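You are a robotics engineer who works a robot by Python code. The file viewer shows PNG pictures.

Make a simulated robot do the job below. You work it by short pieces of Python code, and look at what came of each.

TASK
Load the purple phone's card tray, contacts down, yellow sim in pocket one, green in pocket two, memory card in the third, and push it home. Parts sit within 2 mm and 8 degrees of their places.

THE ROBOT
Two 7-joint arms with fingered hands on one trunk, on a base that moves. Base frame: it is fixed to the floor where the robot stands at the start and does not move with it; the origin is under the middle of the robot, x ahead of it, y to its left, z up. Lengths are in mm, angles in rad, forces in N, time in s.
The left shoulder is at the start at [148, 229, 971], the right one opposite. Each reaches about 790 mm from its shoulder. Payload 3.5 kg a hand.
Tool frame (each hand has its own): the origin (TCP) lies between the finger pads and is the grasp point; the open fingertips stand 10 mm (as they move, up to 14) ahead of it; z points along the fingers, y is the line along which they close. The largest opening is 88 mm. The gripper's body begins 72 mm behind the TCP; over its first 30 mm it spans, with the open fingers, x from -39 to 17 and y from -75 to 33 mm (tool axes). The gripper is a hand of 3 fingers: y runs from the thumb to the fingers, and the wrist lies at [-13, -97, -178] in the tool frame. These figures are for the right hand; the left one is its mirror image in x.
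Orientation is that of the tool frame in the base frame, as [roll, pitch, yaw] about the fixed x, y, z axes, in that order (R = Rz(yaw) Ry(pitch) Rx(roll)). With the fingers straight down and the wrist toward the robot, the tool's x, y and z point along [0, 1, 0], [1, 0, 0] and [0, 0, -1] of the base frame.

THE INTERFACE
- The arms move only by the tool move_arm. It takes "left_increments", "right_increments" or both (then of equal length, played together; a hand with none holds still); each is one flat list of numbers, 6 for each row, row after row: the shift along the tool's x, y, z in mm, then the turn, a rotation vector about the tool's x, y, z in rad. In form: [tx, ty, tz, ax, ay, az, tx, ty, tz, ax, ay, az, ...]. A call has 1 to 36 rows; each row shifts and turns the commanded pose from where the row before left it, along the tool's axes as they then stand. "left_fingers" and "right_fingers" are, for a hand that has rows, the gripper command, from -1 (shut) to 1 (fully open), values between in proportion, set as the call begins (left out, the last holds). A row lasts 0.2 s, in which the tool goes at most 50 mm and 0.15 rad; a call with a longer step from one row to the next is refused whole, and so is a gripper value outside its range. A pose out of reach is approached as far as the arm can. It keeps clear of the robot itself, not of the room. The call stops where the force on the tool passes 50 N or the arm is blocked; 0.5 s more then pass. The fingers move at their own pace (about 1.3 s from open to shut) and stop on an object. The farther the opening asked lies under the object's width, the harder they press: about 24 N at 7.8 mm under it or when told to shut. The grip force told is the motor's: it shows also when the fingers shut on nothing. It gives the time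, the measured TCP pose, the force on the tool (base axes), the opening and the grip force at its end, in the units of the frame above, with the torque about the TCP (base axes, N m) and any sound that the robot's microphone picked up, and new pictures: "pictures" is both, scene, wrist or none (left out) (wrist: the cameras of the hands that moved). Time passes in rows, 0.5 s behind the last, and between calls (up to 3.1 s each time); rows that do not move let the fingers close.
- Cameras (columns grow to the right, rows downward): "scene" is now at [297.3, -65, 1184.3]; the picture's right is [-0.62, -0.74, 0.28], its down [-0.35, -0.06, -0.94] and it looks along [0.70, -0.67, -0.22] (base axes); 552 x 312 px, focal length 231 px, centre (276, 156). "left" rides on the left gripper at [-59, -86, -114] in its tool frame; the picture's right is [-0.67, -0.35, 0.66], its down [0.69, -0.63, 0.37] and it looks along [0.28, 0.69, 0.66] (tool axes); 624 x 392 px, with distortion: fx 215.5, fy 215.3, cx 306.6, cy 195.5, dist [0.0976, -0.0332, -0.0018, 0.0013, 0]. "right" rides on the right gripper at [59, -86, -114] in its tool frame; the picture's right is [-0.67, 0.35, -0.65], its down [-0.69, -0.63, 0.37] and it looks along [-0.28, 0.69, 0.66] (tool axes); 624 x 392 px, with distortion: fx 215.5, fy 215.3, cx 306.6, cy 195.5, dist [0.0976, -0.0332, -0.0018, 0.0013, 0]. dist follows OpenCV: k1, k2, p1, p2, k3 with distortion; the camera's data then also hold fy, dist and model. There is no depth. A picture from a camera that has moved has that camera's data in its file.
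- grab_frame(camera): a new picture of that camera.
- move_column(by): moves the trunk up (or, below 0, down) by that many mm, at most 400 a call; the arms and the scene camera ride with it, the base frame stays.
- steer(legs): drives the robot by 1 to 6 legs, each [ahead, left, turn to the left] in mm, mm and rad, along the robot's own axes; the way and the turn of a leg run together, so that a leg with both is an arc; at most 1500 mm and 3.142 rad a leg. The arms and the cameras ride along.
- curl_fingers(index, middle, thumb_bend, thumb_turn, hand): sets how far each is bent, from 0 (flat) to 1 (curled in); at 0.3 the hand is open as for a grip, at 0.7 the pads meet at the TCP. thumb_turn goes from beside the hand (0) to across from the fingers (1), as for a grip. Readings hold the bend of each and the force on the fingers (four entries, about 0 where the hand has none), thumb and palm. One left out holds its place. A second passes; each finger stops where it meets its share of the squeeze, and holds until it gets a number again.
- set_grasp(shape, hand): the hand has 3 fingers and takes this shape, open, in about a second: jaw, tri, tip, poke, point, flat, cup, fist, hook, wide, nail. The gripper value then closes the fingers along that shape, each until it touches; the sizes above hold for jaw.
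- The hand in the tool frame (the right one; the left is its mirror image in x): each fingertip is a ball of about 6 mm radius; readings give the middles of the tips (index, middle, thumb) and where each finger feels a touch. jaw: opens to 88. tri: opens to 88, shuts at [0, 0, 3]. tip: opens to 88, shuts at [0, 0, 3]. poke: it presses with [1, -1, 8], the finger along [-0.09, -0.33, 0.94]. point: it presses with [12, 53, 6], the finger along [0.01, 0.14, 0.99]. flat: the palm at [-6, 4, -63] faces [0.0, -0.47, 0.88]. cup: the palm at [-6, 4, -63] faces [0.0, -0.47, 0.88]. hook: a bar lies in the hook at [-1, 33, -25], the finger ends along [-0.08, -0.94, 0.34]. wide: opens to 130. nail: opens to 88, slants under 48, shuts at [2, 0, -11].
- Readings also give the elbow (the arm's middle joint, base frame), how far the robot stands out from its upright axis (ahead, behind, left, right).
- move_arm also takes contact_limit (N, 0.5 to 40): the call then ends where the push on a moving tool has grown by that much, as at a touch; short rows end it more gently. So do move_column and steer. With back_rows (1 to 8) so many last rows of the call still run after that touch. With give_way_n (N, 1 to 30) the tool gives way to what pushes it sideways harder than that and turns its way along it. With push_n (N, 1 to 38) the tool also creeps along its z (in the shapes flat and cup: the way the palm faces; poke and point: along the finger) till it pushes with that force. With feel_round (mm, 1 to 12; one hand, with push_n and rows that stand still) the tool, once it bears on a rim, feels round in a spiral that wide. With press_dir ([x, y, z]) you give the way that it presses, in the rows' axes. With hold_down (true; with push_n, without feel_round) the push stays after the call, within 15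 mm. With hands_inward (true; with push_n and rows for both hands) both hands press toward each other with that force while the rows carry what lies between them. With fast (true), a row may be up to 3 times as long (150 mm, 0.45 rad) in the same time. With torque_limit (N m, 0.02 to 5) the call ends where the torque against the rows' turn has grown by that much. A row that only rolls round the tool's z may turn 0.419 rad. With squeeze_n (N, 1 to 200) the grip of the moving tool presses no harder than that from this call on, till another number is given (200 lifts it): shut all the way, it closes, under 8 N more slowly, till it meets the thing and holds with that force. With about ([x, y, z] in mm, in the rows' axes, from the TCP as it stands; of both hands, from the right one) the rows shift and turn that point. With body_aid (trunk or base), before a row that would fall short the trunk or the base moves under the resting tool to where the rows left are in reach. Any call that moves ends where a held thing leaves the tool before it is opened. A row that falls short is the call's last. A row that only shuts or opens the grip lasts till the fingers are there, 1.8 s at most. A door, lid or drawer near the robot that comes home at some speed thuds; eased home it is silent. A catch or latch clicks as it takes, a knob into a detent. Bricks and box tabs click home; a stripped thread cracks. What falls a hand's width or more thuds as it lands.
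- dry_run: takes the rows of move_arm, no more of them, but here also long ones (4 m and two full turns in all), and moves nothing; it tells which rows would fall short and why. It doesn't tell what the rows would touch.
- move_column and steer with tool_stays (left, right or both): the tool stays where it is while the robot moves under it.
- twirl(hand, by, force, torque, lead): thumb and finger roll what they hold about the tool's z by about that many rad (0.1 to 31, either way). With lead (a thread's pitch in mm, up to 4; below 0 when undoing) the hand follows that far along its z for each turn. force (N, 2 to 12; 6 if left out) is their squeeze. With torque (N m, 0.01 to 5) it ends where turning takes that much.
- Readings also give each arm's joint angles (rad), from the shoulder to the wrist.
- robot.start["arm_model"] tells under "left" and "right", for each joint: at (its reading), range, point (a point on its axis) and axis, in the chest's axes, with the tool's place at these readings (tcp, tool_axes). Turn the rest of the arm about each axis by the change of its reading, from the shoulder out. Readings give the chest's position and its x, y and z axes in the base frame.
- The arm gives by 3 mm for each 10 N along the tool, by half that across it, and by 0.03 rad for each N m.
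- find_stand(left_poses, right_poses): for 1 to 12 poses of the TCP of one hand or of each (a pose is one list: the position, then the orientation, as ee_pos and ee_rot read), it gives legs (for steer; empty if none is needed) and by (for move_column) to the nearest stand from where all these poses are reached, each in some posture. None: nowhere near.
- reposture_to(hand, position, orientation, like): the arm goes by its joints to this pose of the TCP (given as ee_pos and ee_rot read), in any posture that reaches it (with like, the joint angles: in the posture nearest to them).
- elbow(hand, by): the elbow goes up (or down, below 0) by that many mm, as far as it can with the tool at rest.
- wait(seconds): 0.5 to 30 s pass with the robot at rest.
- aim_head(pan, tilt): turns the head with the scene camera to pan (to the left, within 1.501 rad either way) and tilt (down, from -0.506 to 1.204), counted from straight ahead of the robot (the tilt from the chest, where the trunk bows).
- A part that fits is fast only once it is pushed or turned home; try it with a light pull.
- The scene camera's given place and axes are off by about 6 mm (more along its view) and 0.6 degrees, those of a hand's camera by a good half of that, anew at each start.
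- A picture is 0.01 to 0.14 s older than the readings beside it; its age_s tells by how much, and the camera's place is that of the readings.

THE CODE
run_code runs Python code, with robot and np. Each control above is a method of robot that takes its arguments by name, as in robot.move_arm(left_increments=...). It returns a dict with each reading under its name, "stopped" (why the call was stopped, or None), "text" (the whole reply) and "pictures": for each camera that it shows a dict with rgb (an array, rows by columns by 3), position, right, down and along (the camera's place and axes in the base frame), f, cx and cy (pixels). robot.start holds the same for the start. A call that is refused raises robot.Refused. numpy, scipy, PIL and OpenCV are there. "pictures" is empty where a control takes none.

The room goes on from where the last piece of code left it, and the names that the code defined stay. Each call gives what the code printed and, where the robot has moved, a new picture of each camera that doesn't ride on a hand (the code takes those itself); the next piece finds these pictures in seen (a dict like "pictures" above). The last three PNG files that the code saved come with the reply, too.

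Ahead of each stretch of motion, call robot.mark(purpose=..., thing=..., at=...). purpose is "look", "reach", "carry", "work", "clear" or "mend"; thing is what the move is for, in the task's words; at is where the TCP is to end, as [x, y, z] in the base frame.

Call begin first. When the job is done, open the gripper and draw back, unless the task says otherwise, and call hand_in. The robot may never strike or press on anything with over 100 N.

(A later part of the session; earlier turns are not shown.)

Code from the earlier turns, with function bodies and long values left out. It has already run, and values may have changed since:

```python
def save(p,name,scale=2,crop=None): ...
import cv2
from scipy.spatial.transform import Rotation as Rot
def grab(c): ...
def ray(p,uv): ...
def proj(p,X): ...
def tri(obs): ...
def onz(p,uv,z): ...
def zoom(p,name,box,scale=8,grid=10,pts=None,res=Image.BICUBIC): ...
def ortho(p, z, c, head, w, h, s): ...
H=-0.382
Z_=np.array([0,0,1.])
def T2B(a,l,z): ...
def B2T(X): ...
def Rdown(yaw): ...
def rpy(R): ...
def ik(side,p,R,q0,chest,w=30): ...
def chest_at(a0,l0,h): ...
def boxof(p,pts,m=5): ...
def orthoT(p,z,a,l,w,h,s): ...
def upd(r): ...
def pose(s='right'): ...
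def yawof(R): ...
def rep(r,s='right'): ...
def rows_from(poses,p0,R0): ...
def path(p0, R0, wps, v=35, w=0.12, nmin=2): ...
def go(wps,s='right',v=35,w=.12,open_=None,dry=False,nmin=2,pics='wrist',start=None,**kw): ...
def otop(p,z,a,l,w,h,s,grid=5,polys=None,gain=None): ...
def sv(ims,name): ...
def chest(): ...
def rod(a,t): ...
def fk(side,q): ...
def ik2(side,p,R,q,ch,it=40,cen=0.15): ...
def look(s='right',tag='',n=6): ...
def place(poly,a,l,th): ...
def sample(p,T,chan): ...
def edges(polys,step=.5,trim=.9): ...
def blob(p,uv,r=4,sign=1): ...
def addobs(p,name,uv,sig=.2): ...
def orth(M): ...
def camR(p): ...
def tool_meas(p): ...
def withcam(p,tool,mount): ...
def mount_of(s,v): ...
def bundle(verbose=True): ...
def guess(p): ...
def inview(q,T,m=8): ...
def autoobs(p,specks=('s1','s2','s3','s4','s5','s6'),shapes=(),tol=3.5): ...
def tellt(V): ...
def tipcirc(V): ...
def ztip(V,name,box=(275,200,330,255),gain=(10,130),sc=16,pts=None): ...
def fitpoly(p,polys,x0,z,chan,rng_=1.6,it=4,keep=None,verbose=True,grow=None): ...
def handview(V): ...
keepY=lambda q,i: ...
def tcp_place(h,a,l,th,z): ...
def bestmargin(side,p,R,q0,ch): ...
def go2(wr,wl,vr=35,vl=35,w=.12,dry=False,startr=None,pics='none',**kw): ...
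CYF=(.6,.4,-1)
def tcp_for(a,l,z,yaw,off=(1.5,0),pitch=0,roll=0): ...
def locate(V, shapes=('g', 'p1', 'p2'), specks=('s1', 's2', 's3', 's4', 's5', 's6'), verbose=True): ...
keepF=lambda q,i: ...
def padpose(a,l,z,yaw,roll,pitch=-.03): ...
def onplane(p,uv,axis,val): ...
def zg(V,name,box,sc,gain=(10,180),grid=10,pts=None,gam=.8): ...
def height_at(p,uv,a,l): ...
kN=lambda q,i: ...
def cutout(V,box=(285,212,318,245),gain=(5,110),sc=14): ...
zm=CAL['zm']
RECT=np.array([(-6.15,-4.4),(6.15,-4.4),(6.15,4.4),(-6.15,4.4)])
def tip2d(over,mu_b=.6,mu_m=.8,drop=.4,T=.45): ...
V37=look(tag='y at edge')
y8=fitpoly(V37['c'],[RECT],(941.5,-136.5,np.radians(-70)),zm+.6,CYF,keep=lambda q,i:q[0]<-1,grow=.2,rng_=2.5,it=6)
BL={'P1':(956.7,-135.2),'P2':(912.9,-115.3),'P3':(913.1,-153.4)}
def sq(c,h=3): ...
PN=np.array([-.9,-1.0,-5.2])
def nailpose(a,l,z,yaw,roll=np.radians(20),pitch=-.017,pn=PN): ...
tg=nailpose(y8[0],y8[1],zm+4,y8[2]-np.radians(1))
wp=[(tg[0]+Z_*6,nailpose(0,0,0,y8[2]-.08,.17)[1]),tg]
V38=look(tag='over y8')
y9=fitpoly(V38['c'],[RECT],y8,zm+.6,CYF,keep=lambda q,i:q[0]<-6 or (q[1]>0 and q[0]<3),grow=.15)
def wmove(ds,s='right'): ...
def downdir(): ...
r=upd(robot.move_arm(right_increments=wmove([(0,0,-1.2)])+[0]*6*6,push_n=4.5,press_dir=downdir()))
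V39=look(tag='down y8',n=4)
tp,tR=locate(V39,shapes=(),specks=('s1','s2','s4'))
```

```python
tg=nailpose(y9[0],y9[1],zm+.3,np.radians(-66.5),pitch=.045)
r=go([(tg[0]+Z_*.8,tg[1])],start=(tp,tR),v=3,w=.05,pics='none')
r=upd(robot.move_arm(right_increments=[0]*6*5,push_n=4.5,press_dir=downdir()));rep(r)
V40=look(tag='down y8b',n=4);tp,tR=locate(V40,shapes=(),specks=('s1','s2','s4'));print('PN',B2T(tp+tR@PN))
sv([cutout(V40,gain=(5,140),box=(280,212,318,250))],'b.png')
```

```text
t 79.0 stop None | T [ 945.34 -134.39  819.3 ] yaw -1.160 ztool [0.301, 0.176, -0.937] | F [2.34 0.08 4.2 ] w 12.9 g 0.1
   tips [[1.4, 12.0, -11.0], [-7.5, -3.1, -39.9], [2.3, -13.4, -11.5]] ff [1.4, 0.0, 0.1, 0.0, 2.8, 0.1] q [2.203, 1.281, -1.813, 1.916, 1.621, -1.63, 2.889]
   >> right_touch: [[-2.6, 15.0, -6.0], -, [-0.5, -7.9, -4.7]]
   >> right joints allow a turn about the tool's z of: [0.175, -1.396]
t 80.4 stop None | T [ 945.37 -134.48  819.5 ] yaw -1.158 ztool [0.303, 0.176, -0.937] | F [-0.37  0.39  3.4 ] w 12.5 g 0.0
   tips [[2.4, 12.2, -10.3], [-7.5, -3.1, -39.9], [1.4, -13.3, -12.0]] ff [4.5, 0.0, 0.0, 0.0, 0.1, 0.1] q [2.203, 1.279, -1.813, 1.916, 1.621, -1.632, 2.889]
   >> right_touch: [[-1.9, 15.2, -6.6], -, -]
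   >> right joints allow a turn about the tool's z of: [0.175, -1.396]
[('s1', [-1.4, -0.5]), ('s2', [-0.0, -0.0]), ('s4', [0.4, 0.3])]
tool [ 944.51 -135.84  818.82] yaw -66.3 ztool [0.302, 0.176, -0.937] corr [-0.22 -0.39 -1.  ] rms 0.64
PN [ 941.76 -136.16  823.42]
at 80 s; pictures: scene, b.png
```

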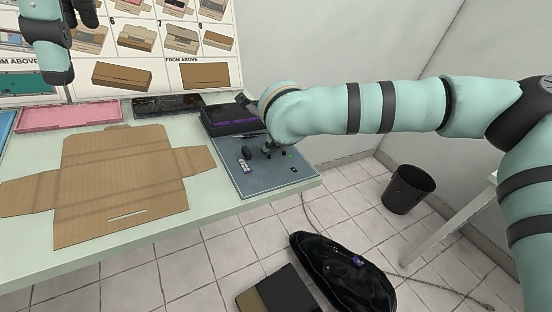

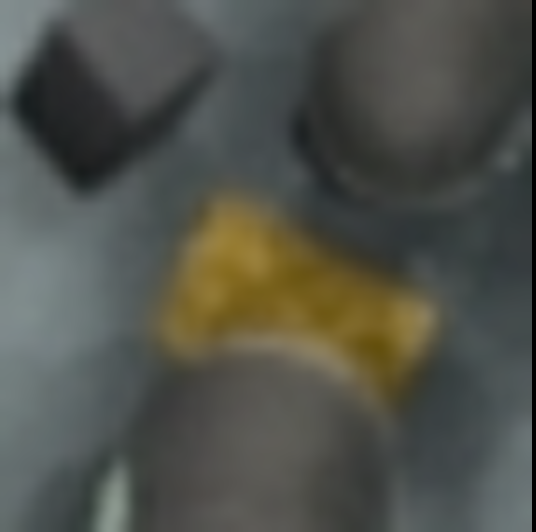

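```python
PN=np.array([0.3,-.6,-5.0])
tg=nailpose(y9[0],y9[1],zm+1.0,np.radians(-65),roll=np.radians(8),pitch=.008,pn=PN)
r=go([(tg[0]+Z_*.6,tg[1])],start=(tp,tR),v=3,w=.08,pics='none')
r=upd(robot.move_arm(right_increments=[0]*6*5,push_n=4.5,press_dir=downdir()));rep(r)
V41=look(tag='down y8c',n=4);tp,tR=locate(V41,shapes=(),specks=('s1','s2','s4'));print('PN',B2T(tp+tR@PN))
y9=fitpoly(V41['c'],[RECT],y9,zm+.6,CYF,keep=lambda q,i:q[0]<-6 or q[1]>0,grow=.15)
sv([cutout(V41,gain=(5,140),box=(280,212,318,250))],'b.png')
```

```text
t 81.5 stop None | T [ 942.72 -136.73  818.7 ] yaw -1.134 ztool [0.116, 0.065, -0.991] | F [0.65 0.26 0.6 ] w 12.5 g 0.0
   tips [[1.4, 13.3, -10.2], [-7.5, -3.1, -39.9], [1.8, -12.2, -11.4]] ff [0.6, 0.1, 0.0, 0.1, 0.0, 0.0] q [2.244, 1.176, -1.843, 1.782, 1.826, -1.78, 2.745]
   >> right_touch: [[1.3, 12.5, -4.3], -, -]
   >> right joints allow a turn about the tool's z of: [0.698, -3.316]
t 82.7 stop None | T [ 942.55 -137.66  817.7 ] yaw -1.134 ztool [0.12, 0.062, -0.991] | F [-0.67  0.05  4.  ] w 12.8 g 0.0
   tips [[2.0, 12.1, -10.8], [-7.5, -3.1, -39.9], [1.9, -12.5, -11.7]] ff [3.0, 0.0, 0.0, 0.0, 0.9, 0.0] q [2.241, 1.176, -1.843, 1.782, 1.819, -1.777, 2.745]
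   >> right_touch: [[1.7, 12.0, -5.3], -, [-0.9, -8.4, -4.9]]
   >> right joints allow a turn about the tool's z of: [0.698, -3.316]
[('s1', [1.5, 2.2]), ('s2', [1.6, 2.5]), ('s4', [1.7, 2.7])]
tool [ 943.11 -138.06  817.5 ] yaw -65.0 ztool [0.118, 0.063, -0.991] corr [ 1.32 -0.02 -0.31] rms 0.72
PN [ 942.53 -137.71  822.5 ]
fit a 942.69 l -136.41 th -65.15 deg grow 0.15  rms 0.11 n 44/44
at 83 s; pictures: scene, b.png
```

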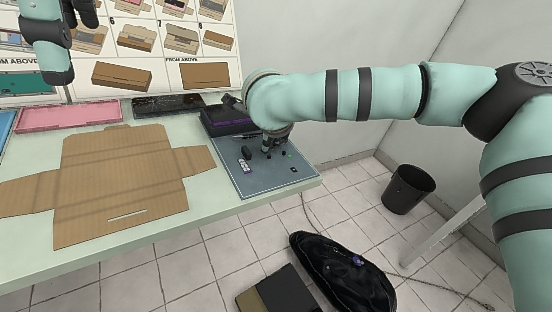

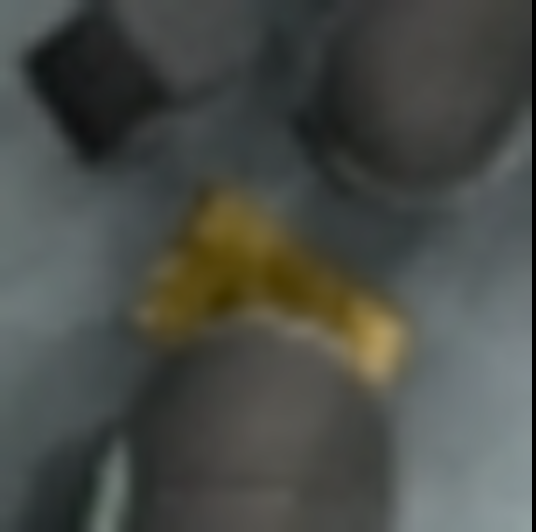

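```python
r=upd(robot.move_arm(right_increments=[0,0,0,-.008,0,0]+[0]*6*4,right_fingers=-1,squeeze_n=5,push_n=5.5,press_dir=downdir()));rep(r)
V42=look(tag='shut y8',n=4);ims=[cutout(V42,gain=(5,140))]
if not r['stopped']:
    r=upd(robot.move_arm(right_increments=wmove([(0,0,.4),(0,0,1.2),(0,0,1.6)]),right_fingers=-1,squeeze_n=2));rep(r)
    V43=look(tag='up y8',n=4);ims.append(cutout(V43,gain=(5,140)))
    if not r['stopped']:
        r=upd(robot.wait(seconds=2.5));rep(r)
        V44=look(tag='wait y8',n=4);ims.append(cutout(V44,gain=(5,140)))
sv(ims,'b.png')
```

```text
t 84.1 stop None | T [ 942.55 -137.66  817.5 ] yaw -1.134 ztool [0.121, 0.063, -0.991] | F [ 0.1  -2.12  5.6 ] w 5.4 g 5.4
   tips [[4.4, 7.4, -11.0], [-6.3, -2.5, -44.5], [2.4, -9.8, -12.3]] ff [8.0, 0.1, 0.1, 0.1, 5.9, 0.0] q [2.239, 1.176, -1.843, 1.78, 1.817, -1.775, 2.745]
   >> right_touch: [[1.5, 4.4, -5.3], -, [-1.6, -5.8, -5.9]]
   >> right joints allow a turn about the tool's z of: [0.698, -1.571]
t 84.9 stop None | T [ 943.76 -136.1   818.8 ] yaw -1.135 ztool [0.119, 0.064, -0.991] | F [ 0.76 -0.56  1.1 ] w 5.4 g 2.1
   tips [[3.0, 7.5, -10.0], [-6.3, -2.5, -44.5], [2.4, -9.8, -12.3]] ff [2.5, 0.1, 0.1, 0.0, 1.3, 0.1] q [2.243, 1.175, -1.843, 1.782, 1.822, -1.778, 2.747]
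   >> right_touch: [[1.0, 5.2, -4.7], -, [-0.4, -5.7, -5.5]]
   >> right joints allow a turn about the tool's z of: [0.698, -3.316]
t 87.4 stop None | T [ 943.59 -135.95  819.  ] yaw -1.135 ztool [0.119, 0.064, -0.991] | F [1.   0.19 1.1 ] w 4.4 g 2.3
   tips [[3.0, 7.5, -10.0], [-6.7, -3.4, -42.5], [2.4, -9.8, -12.3]] ff [1.7, 0.0, 0.1, 0.1, 2.9, 0.0] q [2.243, 1.175, -1.843, 1.782, 1.824, -1.778, 2.747]
   >> right_touch: [[-1.5, 2.6, -4.7], -, [-1.5, -6.5, -4.0]]
at 87 s; pictures: scene, b.png
```

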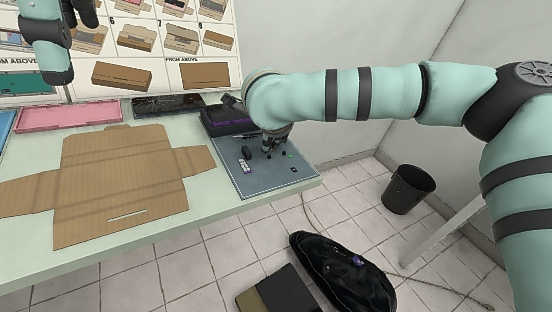

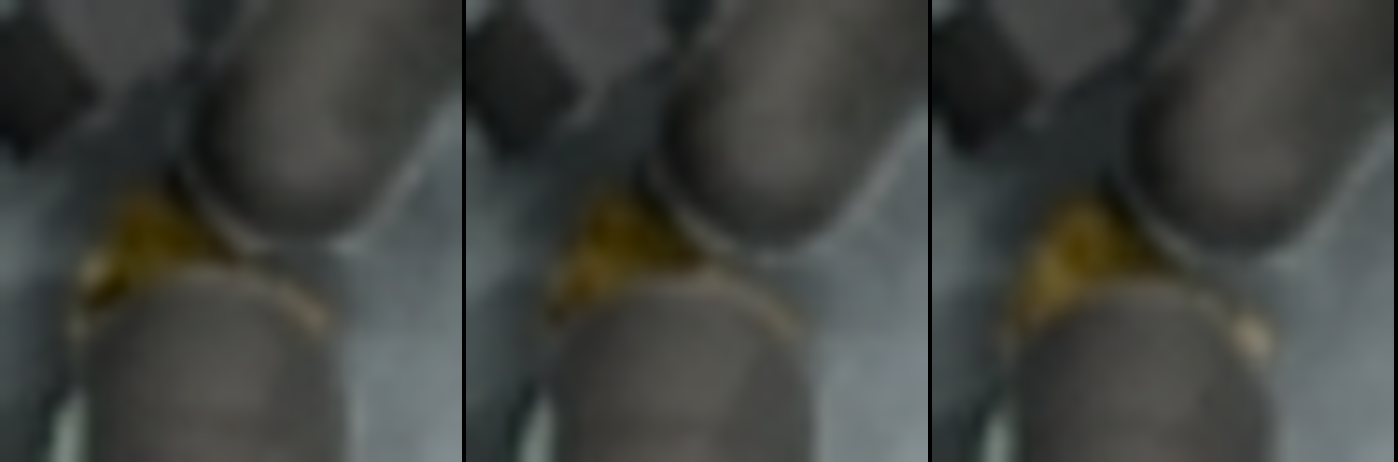

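```python
p0,R0=locate(V44,shapes=(),specks=('s1','s2','s4'));print('PN',B2T(p0+R0@PN))
y10=fitpoly(V44['c'],[RECT],(y9[0],y9[1],y9[2]),zm+1.3,CYF,keep=lambda q,i:(q[0]<-6) or (q[1]>0 and q[0]<-1),grow=.1,rng_=1.5)
cih=R0.T@(T2B(y10[0],y10[1],zm+.7)-p0);print(cih)
sv([otop(V44['c'],zm+1.3,942,-137,24,24,24,gain=(10,140),polys=[place(RECT,*y10[:3])])],'b.png')
for ya in (-86,-80):
    tg=nailpose(953.0,-135.2,zm+8.7,np.radians(ya),roll=np.radians(8),pitch=0,pn=cih)
    wp=[(p0+Z_*7,R0),(tg[0]+Z_*1.5+T2B(-4,0,0),nailpose(0,0,0,np.radians(ya+7),np.radians(8),0)[1]),tg]
    go(wp,dry=True,start=(p0,R0),v=7,w=.13)
```

```text
[('s1', [-1.3, -0.0]), ('s2', [-0.7, 0.2]), ('s4', [-0.6, 0.4])]
tool [ 943.16 -136.9   817.9 ] yaw -65.0 ztool [0.117, 0.065, -0.991] corr [-0.21 -0.43 -0.05] rms 0.27
PN [ 942.59 -136.56  822.9 ]
fit a 942.40 l -134.46 th -65.16 deg grow 0.10  rms 0.14 n 24/24
[ 1.08 -2.59 -5.43]
7 every row is in reach
right fingertips at the last pose, as now bent (base frame): [[832.0, -490.0, 837.0], [822.0, -476.0, 868.0], [836.0, -474.0, 838.0]]
5 every row is in reach
right fingertips at the last pose, as now bent (base frame): [[833.0, -490.0, 837.0], [821.0, -477.0, 868.0], [836.0, -474.0, 838.0]]
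at 87 s; pictures: scene, b.png
```

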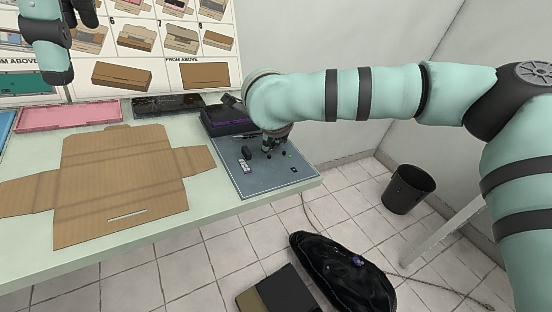

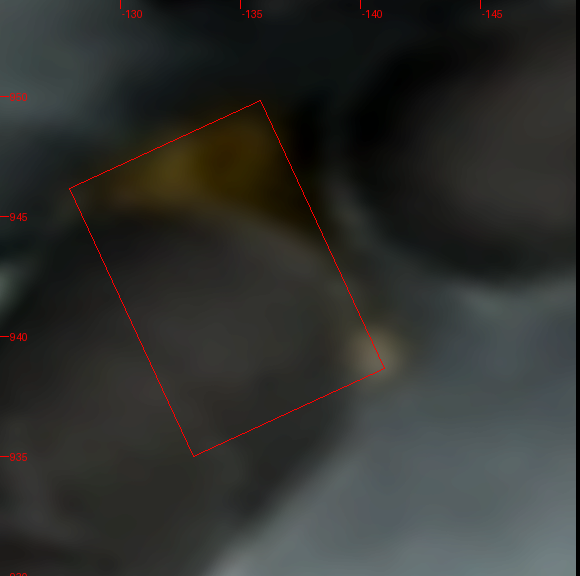

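```python
cih=np.array([.8,-2.1,-4.9]);ya=-84
tg=nailpose(953.0,-135.2,zm+9.0,np.radians(ya),roll=np.radians(8),pitch=0,pn=cih)
wp=[(p0+Z_*8,nailpose(0,0,0,np.radians(-69),np.radians(8),0)[1]),(tg[0]+Z_*1.3+T2B(-4,0,0),nailpose(0,0,0,np.radians(ya+6),np.radians(8),0)[1]),tg]
robot.mark(purpose='mend',thing='yellow sim',at=list(tg[0]))
r=go(wp,start=(p0,R0),v=8,w=.12)
V45=look(tag='y at edge2');tp,tR=locate(V45,shapes=(),specks=('s1','s2','s4'));print('card',B2T(tp+tR@cih))
sv([cutout(V,gain=(5,140)) for V in (V44,V45)],'b.png');ztip(V45,'a.png',gain=(5,140))
```

```text
t 88.9 stop None | T [ 953.42 -137.61  827.1 ] yaw -1.467 ztool [0.139, 0.009, -0.99] | F [-0.56  0.85  1.  ] w 4.3 g 1.5
   tips [[3.0, 7.5, -10.0], [-6.7, -3.4, -42.5], [1.8, -10.4, -10.3]] ff [1.7, 0.0, 0.1, 0.0, 1.8, 0.0] q [2.361, 1.023, -1.995, 1.6, 2.082, -1.897, 3.021]
   >> right_touch: [[0.1, 2.8, -5.8], -, [-1.0, -6.5, -4.6]]
   >> right joints allow a turn about the tool's z of: [0.349, -3.665]
[('s1', [0.1, -0.5]), ('s2', [0.3, -0.4]), ('s4', [0.5, -0.3])]
tool [ 953.76 -137.64  826.26] yaw -84.0 ztool [0.14, 0.01, -0.99] corr [-0.12  0.11 -0.38] rms 0.26
card [ 953.65 -135.52  831.22]
at 89 s; pictures: scene, b.png, a.png
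```

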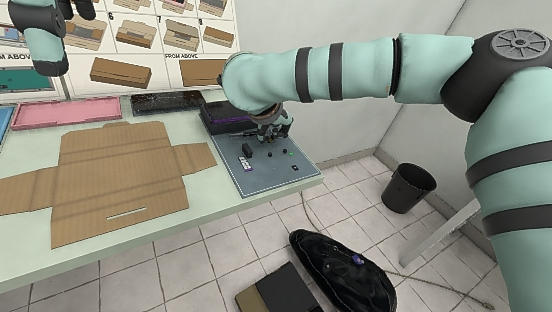

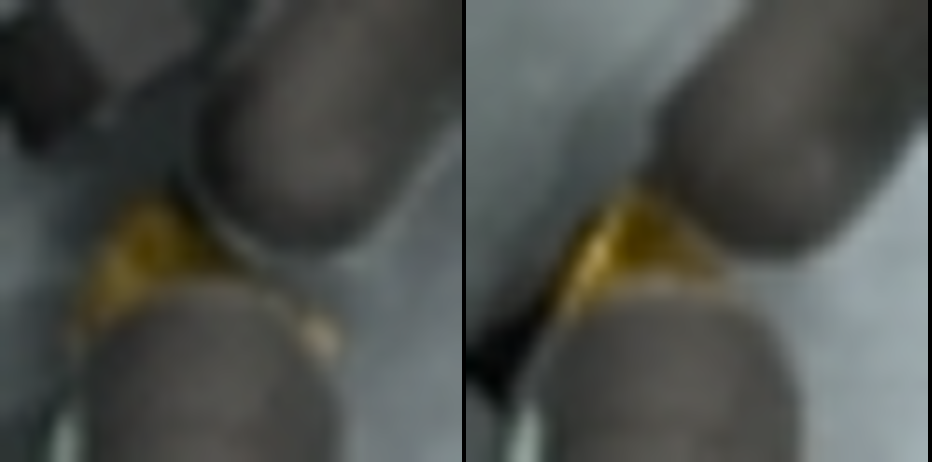

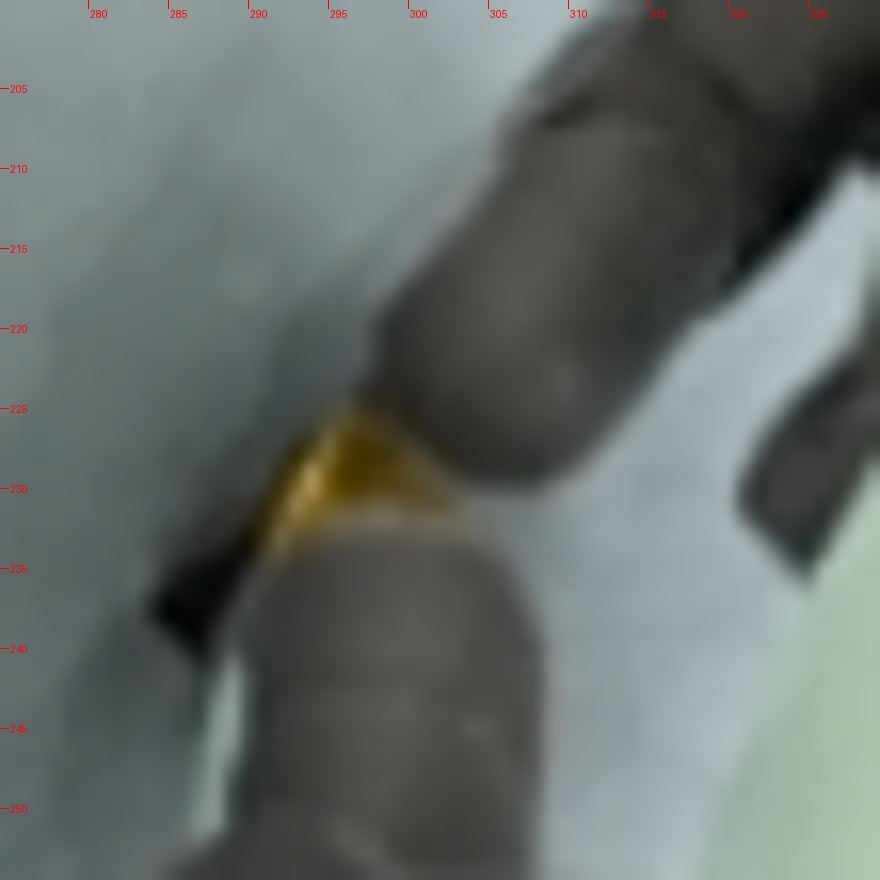

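```python
r=upd(robot.move_arm(right_increments=wmove([(-.9,.2,-.2)])));rep(r)
r=upd(robot.move_arm(right_increments=[0]*6,right_fingers=22/44-1));rep(r)
V46=look(tag='tipped2');tp,tR=locate(V46,shapes=(),specks=('s1','s2','s4'));ztip(V46,'a.png',gain=(5,200),box=(270,205,325,260))
```

```text
t 89.2 stop None | T [ 951.73 -137.96  827.1 ] yaw -1.465 ztool [0.139, 0.009, -0.99] | F [0.56 0.22 0.2 ] w 4.3 g 2.1
   tips [[3.0, 7.5, -10.0], [-6.7, -3.4, -42.5], [1.8, -10.4, -10.3]] ff [1.6, 0.1, 0.0, 0.0, 1.6, 0.1] q [2.361, 1.026, -1.995, 1.604, 2.08, -1.897, 3.023]
   >> right_touch: [[-0.6, 3.7, -6.3], -, [-1.4, -5.7, -5.7]]
   >> right joints allow a turn about the tool's z of: [0.349, -3.665]
t 90.3 stop None | T [ 951.82 -137.92  826.9 ] yaw -1.465 ztool [0.139, 0.009, -0.99] | F [ 0.15  0.17 -0.7 ] w 21.7 g 0.0
   tips [[2.0, 17.1, -10.0], [-6.7, -3.4, -39.8], [2.1, -18.7, -11.4]] ff [0.0, 0.0, 0.0, 0.1, 0.0, 0.1] q [2.361, 1.026, -1.995, 1.604, 2.08, -1.897, 3.023]
   >> right joints allow a turn about the tool's z of: [0.349, -3.665]
[('s1', [0.6, 2.3]), ('s2', [0.9, 1.8]), ('s4', [1.0, 1.7])]
tool [ 952.53 -138.21  826.32] yaw -84.0 ztool [0.14, 0.01, -0.99] corr [ 0.8  -0.5  -0.21] rms 0.52
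at 90 s; pictures: scene, a.png
```

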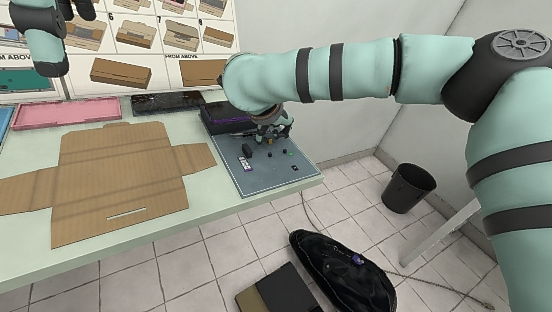

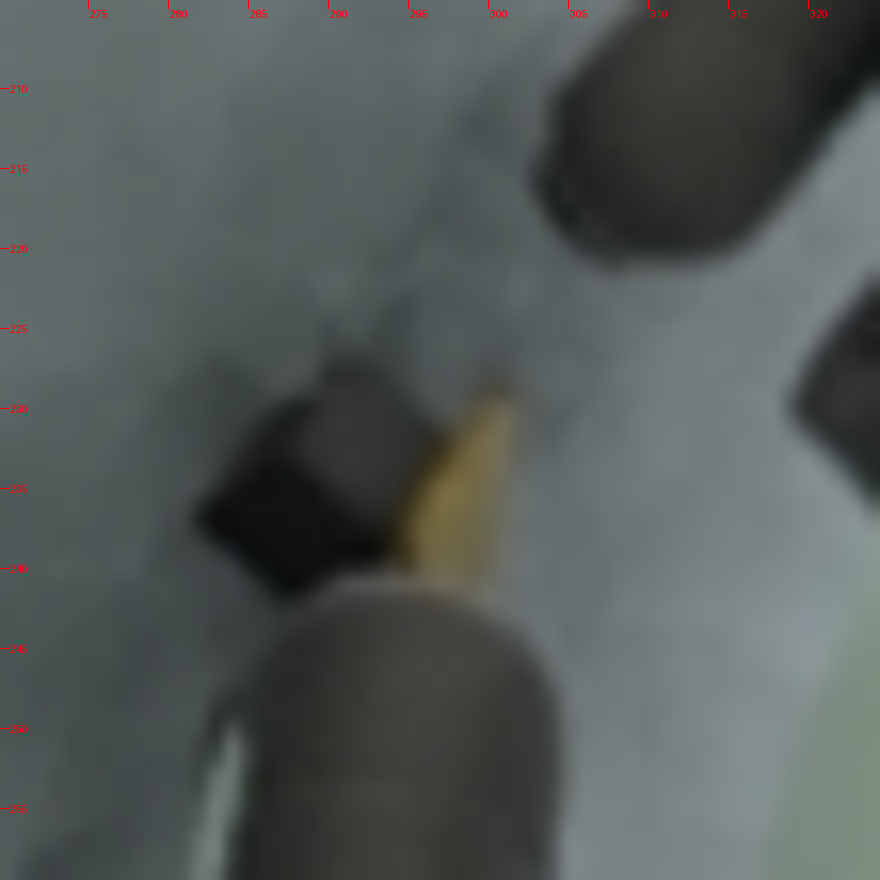

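```python
def leanpts(ph,lc=-135.6):
    ph=np.radians(ph);fa=953.7-8/np.tan(ph)
    return [T2B(fa+s*np.cos(ph),lc+w_,zm+s*np.sin(ph)) for s,w_ in((0,4.4),(0,-4.4),(12.3,-4.4),(12.3,4.4))]
ims=[]
for ph in (50,58,66):
    im=cutout(V46,box=(278,218,312,250),gain=(5,170),sc=15).copy()
    uv=(proj(V46['c'],leanpts(ph))-[278,218]+.5)*15;cv2.polylines(im,[uv.astype(np.int32)],True,(255,0,0))
    uv=(proj(V46['c'],[T2B(*c,zm+8) for c in sq(BL['P1'])])-[278,218]+.5)*15;cv2.polylines(im,[uv.astype(np.int32)],True,(0,255,0));ims.append(im)
sv(ims,'b.png')
S7=look('scene');zoom(S7,'a.png',(250,120,300,165),18)
```

```text
at 90 s; pictures: b.png, a.png
```

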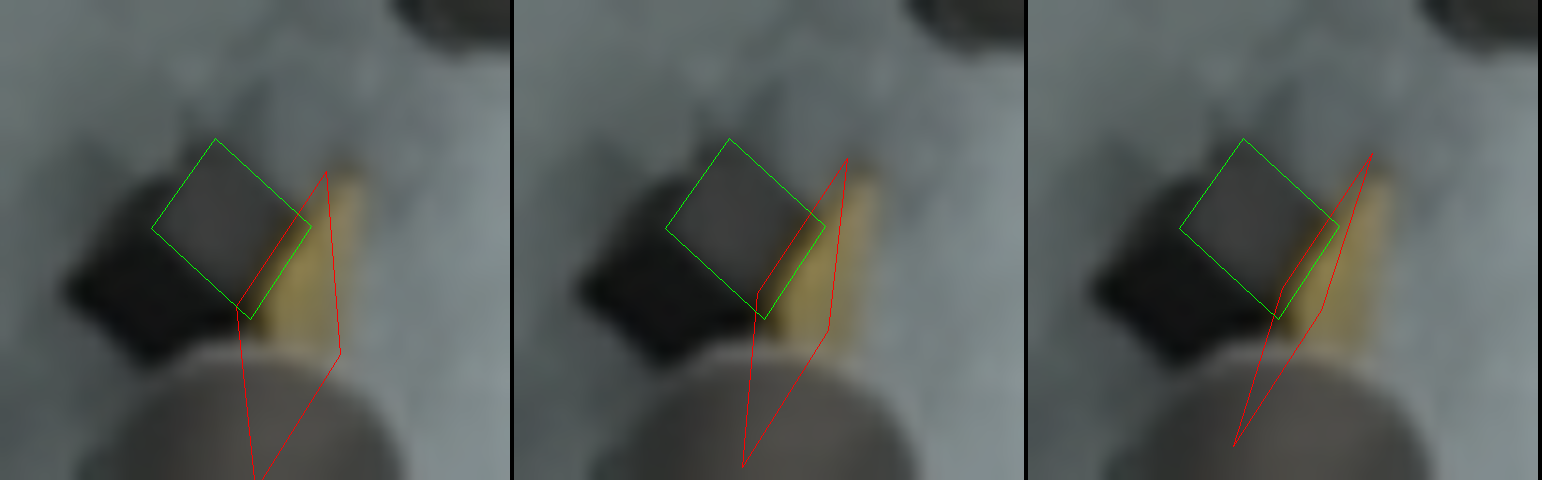

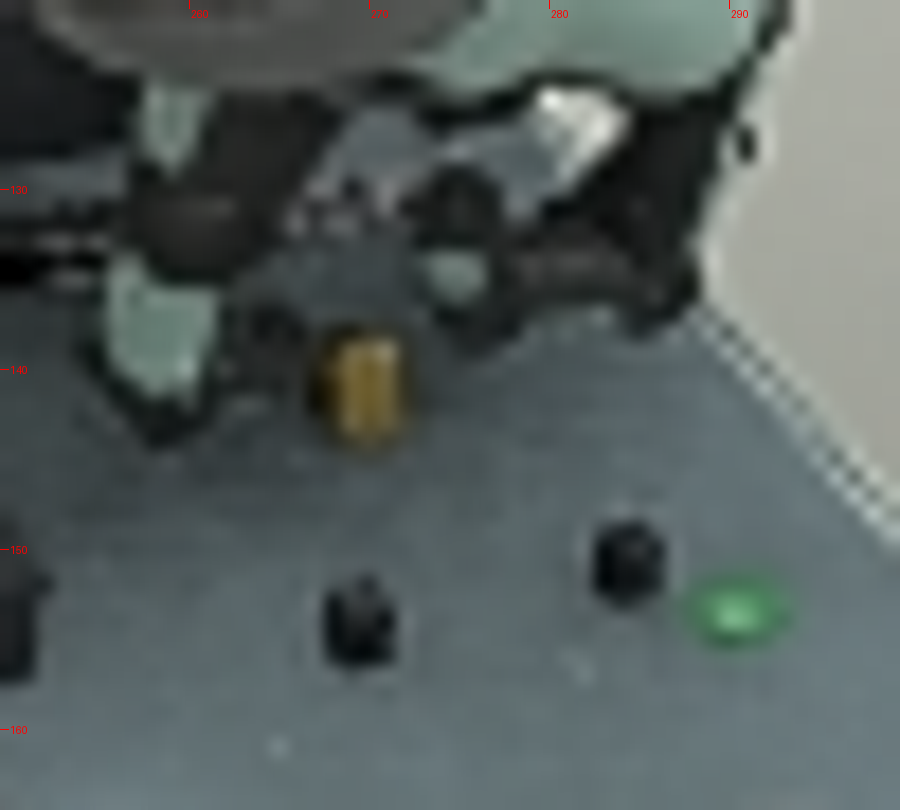

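```python
tg=tcp_for(954.4,-134.8,820,0,off=(2,0),pitch=0)
wp=[(tp+Z_*9,tR),(tg[0]+Z_*15,Rdown(H-.3)),(tg[0]+Z_*9,tg[1]),tg]
go(wp,dry=True,start=(tp,tR),v=7,w=.13)
robot.mark(purpose='mend',thing='yellow sim',at=list(tg[0]))
r=go(wp[:2]+[(tg[0]+Z_*11,tg[1])],start=(tp,tR),v=7,w=.13,open_=15.5,pics='none')
V47=look(tag='over lean');tp,tR=locate(V47,shapes=('g','p1','p2'))
ims=[]
for ph in (52,60,68):
    im=cutout(V47,box=(268,218,302,250),gain=(5,170),sc=15).copy()
    uv=(proj(V47['c'],leanpts(ph,-134.8))-[268,218]+.5)*15;cv2.polylines(im,[uv.astype(np.int32)],True,(255,0,0))
    uv=(proj(V47['c'],[T2B(*c,zm+8) for c in sq(BL['P1'])])-[268,218]+.5)*15;cv2.polylines(im,[uv.astype(np.int32)],True,(0,255,0));ims.append(im)
sv(ims,'b.png');ztip(V47,'a.png',gain=(5,200),box=(265,205,320,260))
```

```text
19 every row is in reach
right fingertips at the last pose, as now bent (base frame): [[851.0, -486.0, 831.0], [829.0, -487.0, 861.0], [819.0, -473.0, 831.0]]
t 94.0 stop None | T [ 954.57 -137.25  831.2 ] yaw -0.003 ztool [0.003, 0.001, -1.0] | F [0.72 1.15 0.  ] w 16.8 g 0.0
   tips [[2.3, 14.4, -10.9], [-6.7, -3.4, -39.8], [1.7, -15.1, -11.0]] ff [0.1, 0.1, 0.0, 0.1, 0.1, 0.0] q [2.061, 1.412, -1.609, 1.81, 1.614, -1.131, 1.236]
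   >> right joints allow a turn about the tool's z of: [1.92, -1.92]
[('s1', [0.8, 1.4]), ('s2', [1.6, 1.1]), ('s3', [0.9, 0.7]), ('s4', [2.1, 0.9]), ('g', [0.01, -0.57]), ('p1', [-0.1, -1.29]), ('p2', [-0.15, -1.25])]
tool [ 954.56 -135.96  831.66] yaw -0.2 ztool [0.001, -0.0, -1.0] corr [-0.17  1.03  0.71] rms 0.59
at 94 s; pictures: scene, b.png, a.png
```

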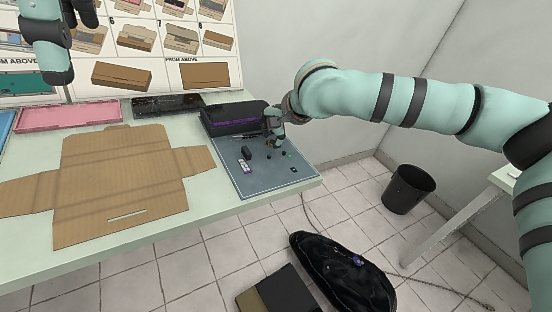

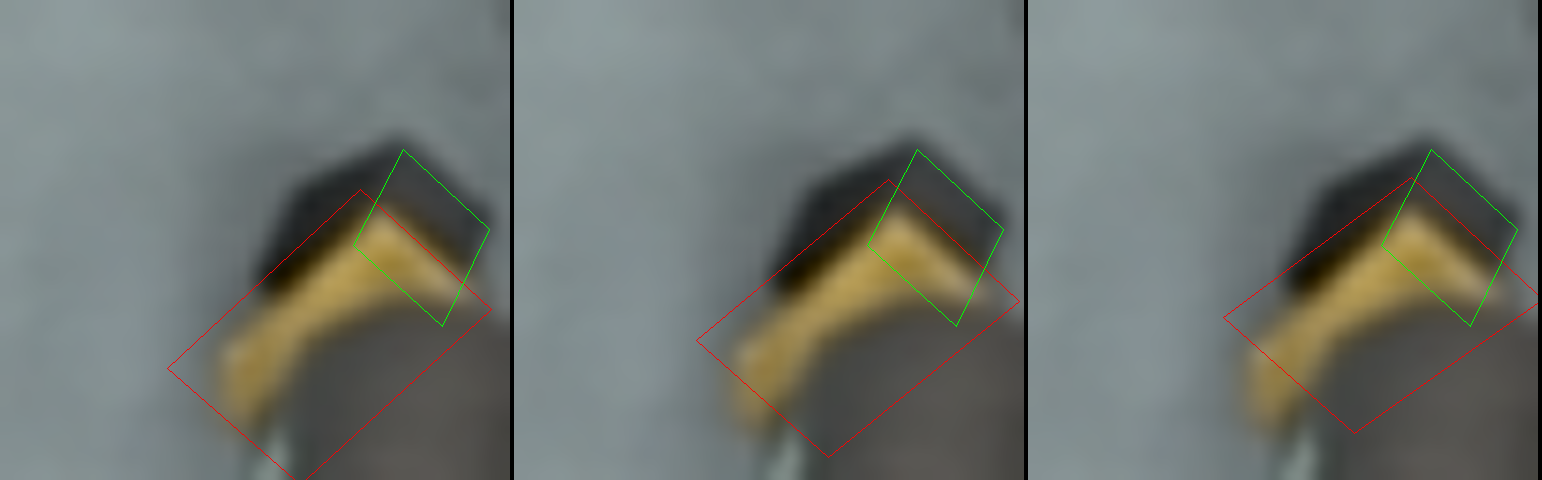

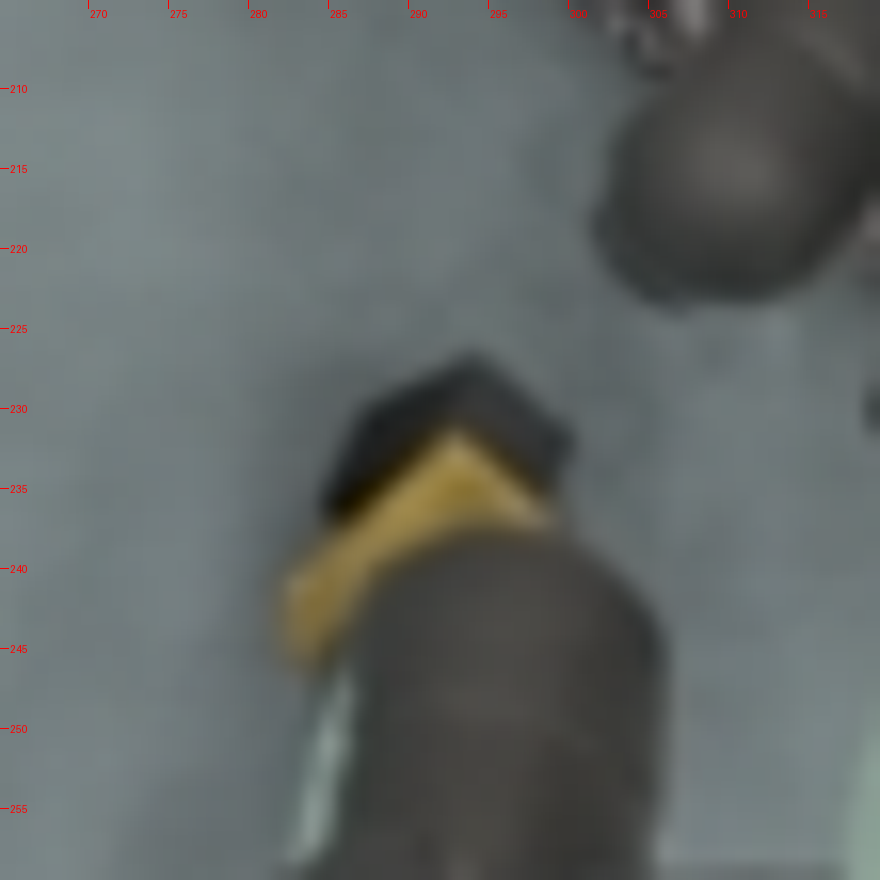

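```python
r=go([(T2B(954.5,-137.6,823),tR),(T2B(954.5,-137.7,818.9),tR)],start=(tp,tR),v=4,pics='none',contact_limit=2.5)
V48=look(tag='before push',n=3);tp,tR=locate(V48,shapes=('g','p1','p2'))
d=T2B(958.5,-137.7,818.9)-tp;print(B2T(d))
r=upd(robot.move_arm(right_increments=wmove([B2T(d)*f for f in (.2,.3,.25,.25)]),right_fingers=11.5/44-1,contact_limit=1.5));rep(r)
V49=look(tag='after push',n=4);tp,tR=locate(V49,shapes=('g','p1','p2'))
sv([cutout(V,box=(278,212,318,250),gain=(5,170)) for V in (V48,V49)],'b.png')
```

```text
t 95.3 stop None | T [ 953.81 -136.7   818.8 ] yaw -0.005 ztool [0.003, 0.001, -1.0] | F [ 0.17 -0.15 -0.1 ] w 16.8 g 0.0
   tips [[2.3, 14.4, -10.9], [-6.7, -3.4, -39.8], [1.7, -15.1, -11.0]] ff [0.6, 0.0, 0.1, 0.0, 0.0, 0.1] q [2.032, 1.41, -1.613, 1.817, 1.574, -1.103, 1.251]
   >> right_touch: [[4.7, 11.2, -4.8], -, -]
   >> right joints allow a turn about the tool's z of: [1.92, -1.92]
[('s1', [-0.4, -0.3]), ('s2', [-0.4, -0.6]), ('s3', [-0.3, -0.7]), ('s4', [-0.2, -0.8]), ('g', [0.18, 0.45]), ('p1', [0.09, 0.05]), ('p2', [0.06, 0.1])]
tool [ 953.83 -137.21  818.37] yaw -0.3 ztool [0.002, 0.001, -1.0] corr [-0.24 -0.21  0.33] rms 0.32
[ 4.67 -0.49  0.53]
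t 97.0 stop None | T [ 958.58 -138.12  820.  ] yaw -0.005 ztool [0.003, 0.003, -1.0] | F [ 0.39  0.37 -0.2 ] w 12.9 g 0.0
   tips [[1.9, 11.3, -10.0], [-6.7, -3.4, -39.8], [2.5, -13.0, -11.6]] ff [0.0, 0.0, 0.0, 0.0, 0.0, 0.1] q [2.03, 1.4, -1.609, 1.794, 1.583, -1.101, 1.236]
   >> right joints allow a turn about the tool's z of: [1.92, -1.92]
[('s1', [0.0, -0.8]), ('s2', [-0.1, -0.4]), ('s3', [0.2, -0.1]), ('s4', [-0.5, 0.0]), ('g', [0.07, -0.19]), ('p1', [0.07, 0.32]), ('p2', [0.14, 0.31])]
tool [ 958.64 -137.75  819.2 ] yaw -0.3 ztool [0.001, 0.001, -1.0] corr [ 0.05 -0.19 -0.48] rms 0.31
at 97 s; pictures: scene, b.png
```

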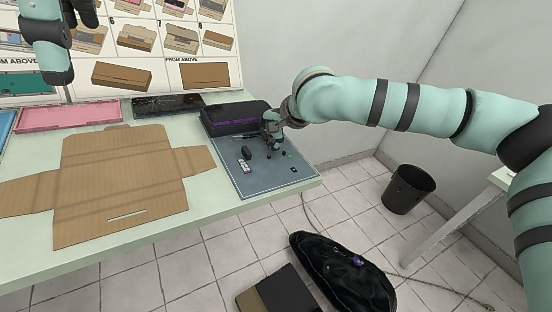

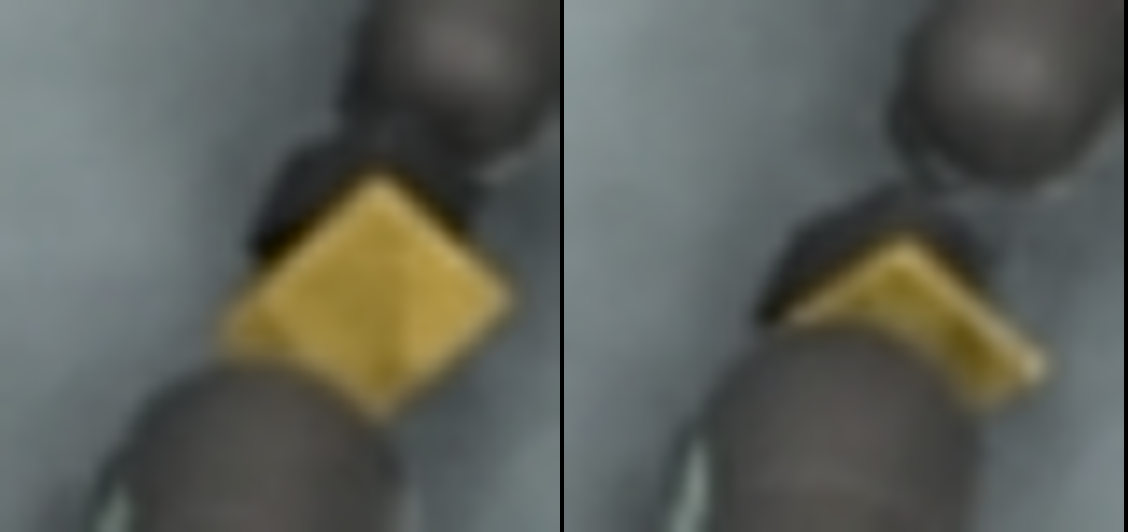

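```python
robot.mark(purpose='mend',thing='yellow sim',at=list(T2B(935.5,-137.9,828.2)))
pts=[(958,-137.8,819.5),(957.3,-137.8,821.5),(956.5,-137.8,824.5),(955,-137.8,826.8),(951.5,-137.8,827.5),(947,-137.8,827.5),(944,-137.8,827.5),(942,-137.8,827.8),(940,-137.8,828.2),(938,-137.8,828.3),(936.3,-137.8,828.3),(935.3,-137.8,828.3)]
r=upd(robot.move_arm(right_increments=rows_from([(T2B(*x),tR) for x in pts],tp,tR),right_fingers=21/44-1,contact_limit=2.5));rep(r)
V50=look(tag='toppled2');tp,tR=locate(V50,shapes=('g','p1','p2'));ztip(V50,'a.png',gain=(5,200),box=(270,195,325,250))
sv([otop(V50['c'],zm+.6,946,-136,30,30,20,gain=(10,220))],'b.png')
```

```text
t 99.5 stop stopped in row 9 (right hand): the force on the tool changed by as much as was asked; the commanded pose now lies on the row's line, as far along as the tool got | T [ 945.55 -138.4   827.6 ] yaw -0.003 ztool [0.003, 0.003, -1.0] | F [-1.26  1.    1.2 ] w 21.4 g 0.0
   tips [[1.8, 16.1, -10.4], [-6.7, -3.4, -39.8], [2.3, -18.1, -11.8]] ff [1.2, 0.1, 0.0, 0.1, 0.0, 0.0] q [2.046, 1.438, -1.6, 1.852, 1.593, -1.131, 1.258]
   >> right_touch: [[4.7, 12.8, -4.5], -, -]
   >> right joints allow a turn about the tool's z of: [1.92, -1.92]
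   >> stopped in row 9 (right hand): the force on the tool changed by as much as was asked; the commanded pose now lies on the row's line, as far along as the tool got
[('s1', [0.1, 1.3]), ('s2', [0.3, 1.3]), ('s3', [0.0, 1.0]), ('s4', [0.4, 1.4]), ('s5', [2.0, 1.6]), ('g', [-0.43, -0.13]), ('p1', [-0.39, -0.87]), ('p2', [-0.45, -0.83])]
tool [ 945.28 -137.65  827.53] yaw -0.2 ztool [0.001, 0.002, -1.0] corr [0.15 0.67 0.74] rms 0.44
at 100 s; pictures: scene, a.png, b.png
```

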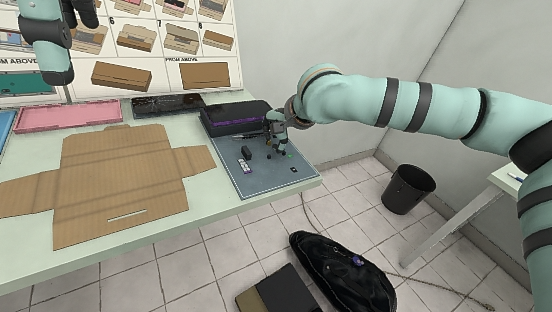

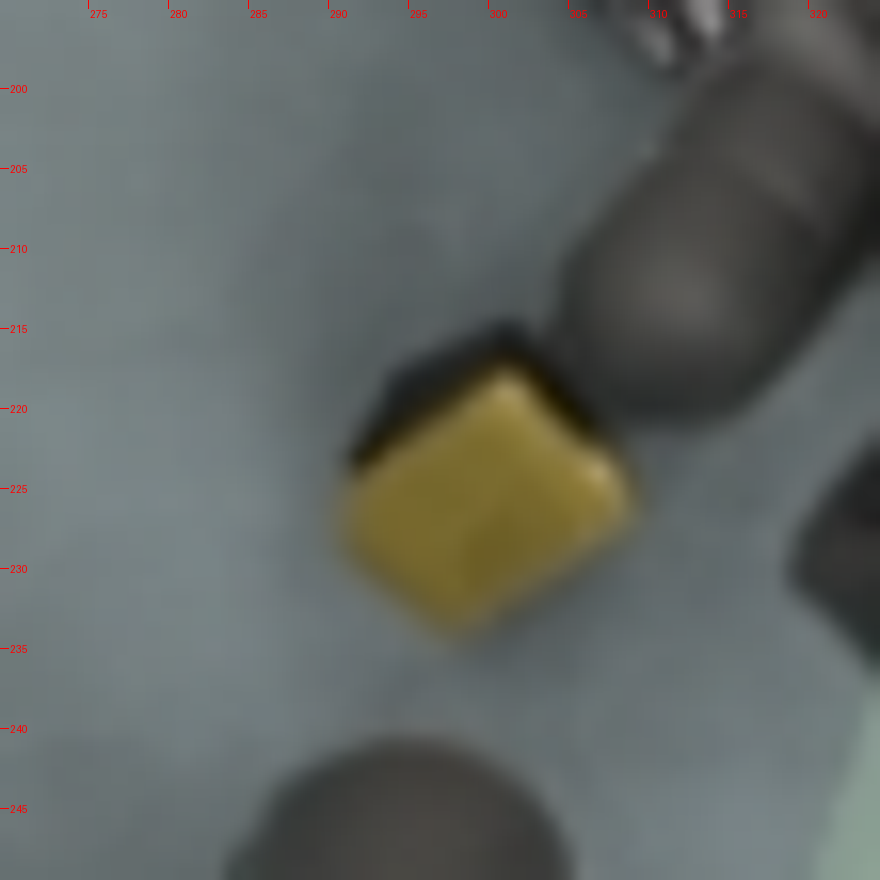

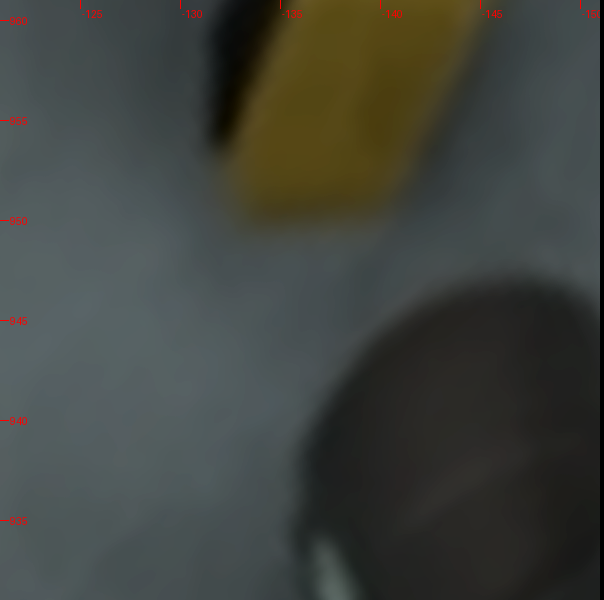

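```python
r=upd(robot.move_arm(right_increments=wmove([(-.3,0,.9),(-1.7,0,.1),(-1.7,0,.35),(-1.7,0,.25),(-1.7,0,0),(-1.7,0,0),(-1.2,0,0)]),contact_limit=2.5));rep(r)
V50=look(tag='toppled2');tp,tR=locate(V50,shapes=('g','p1','p2'));ztip(V50,'a.png',gain=(5,200),box=(270,195,325,250))
sv([otop(V50['c'],zm+.6,946,-136,30,30,20,gain=(10,220))],'b.png')
```

```text
t 101.3 stop None | T [ 935.05 -137.23  828.5 ] yaw -0.003 ztool [0.003, 0.003, -1.0] | F [-0.11  0.28 -0.6 ] w 21.0 g 0.1
   tips [[1.5, 16.2, -10.2], [-6.7, -3.4, -39.8], [2.3, -18.1, -11.8]] ff [0.1, 0.1, 0.0, 0.0, 0.0, 0.0] q [2.047, 1.47, -1.599, 1.901, 1.588, -1.141, 1.281]
   >> right joints allow a turn about the tool's z of: [1.92, -1.92]
[('s1', [-1.4, -0.4]), ('s2', [-2.0, 0.0]), ('s4', [-2.4, 0.1]), ('s5', [-2.9, -0.2]), ('s6', [-1.8, -0.3]), ('g', [-1.1, 0.75]), ('p1', [-0.56, 0.48]), ('p2', [-0.63, 0.56])]
tool [ 934.46 -138.52  828.78] yaw -0.2 ztool [0.001, 0.001, -1.0] corr [ 0.38 -0.64  0.57] rms 1.21
at 101 s; pictures: scene, a.png, b.png
```

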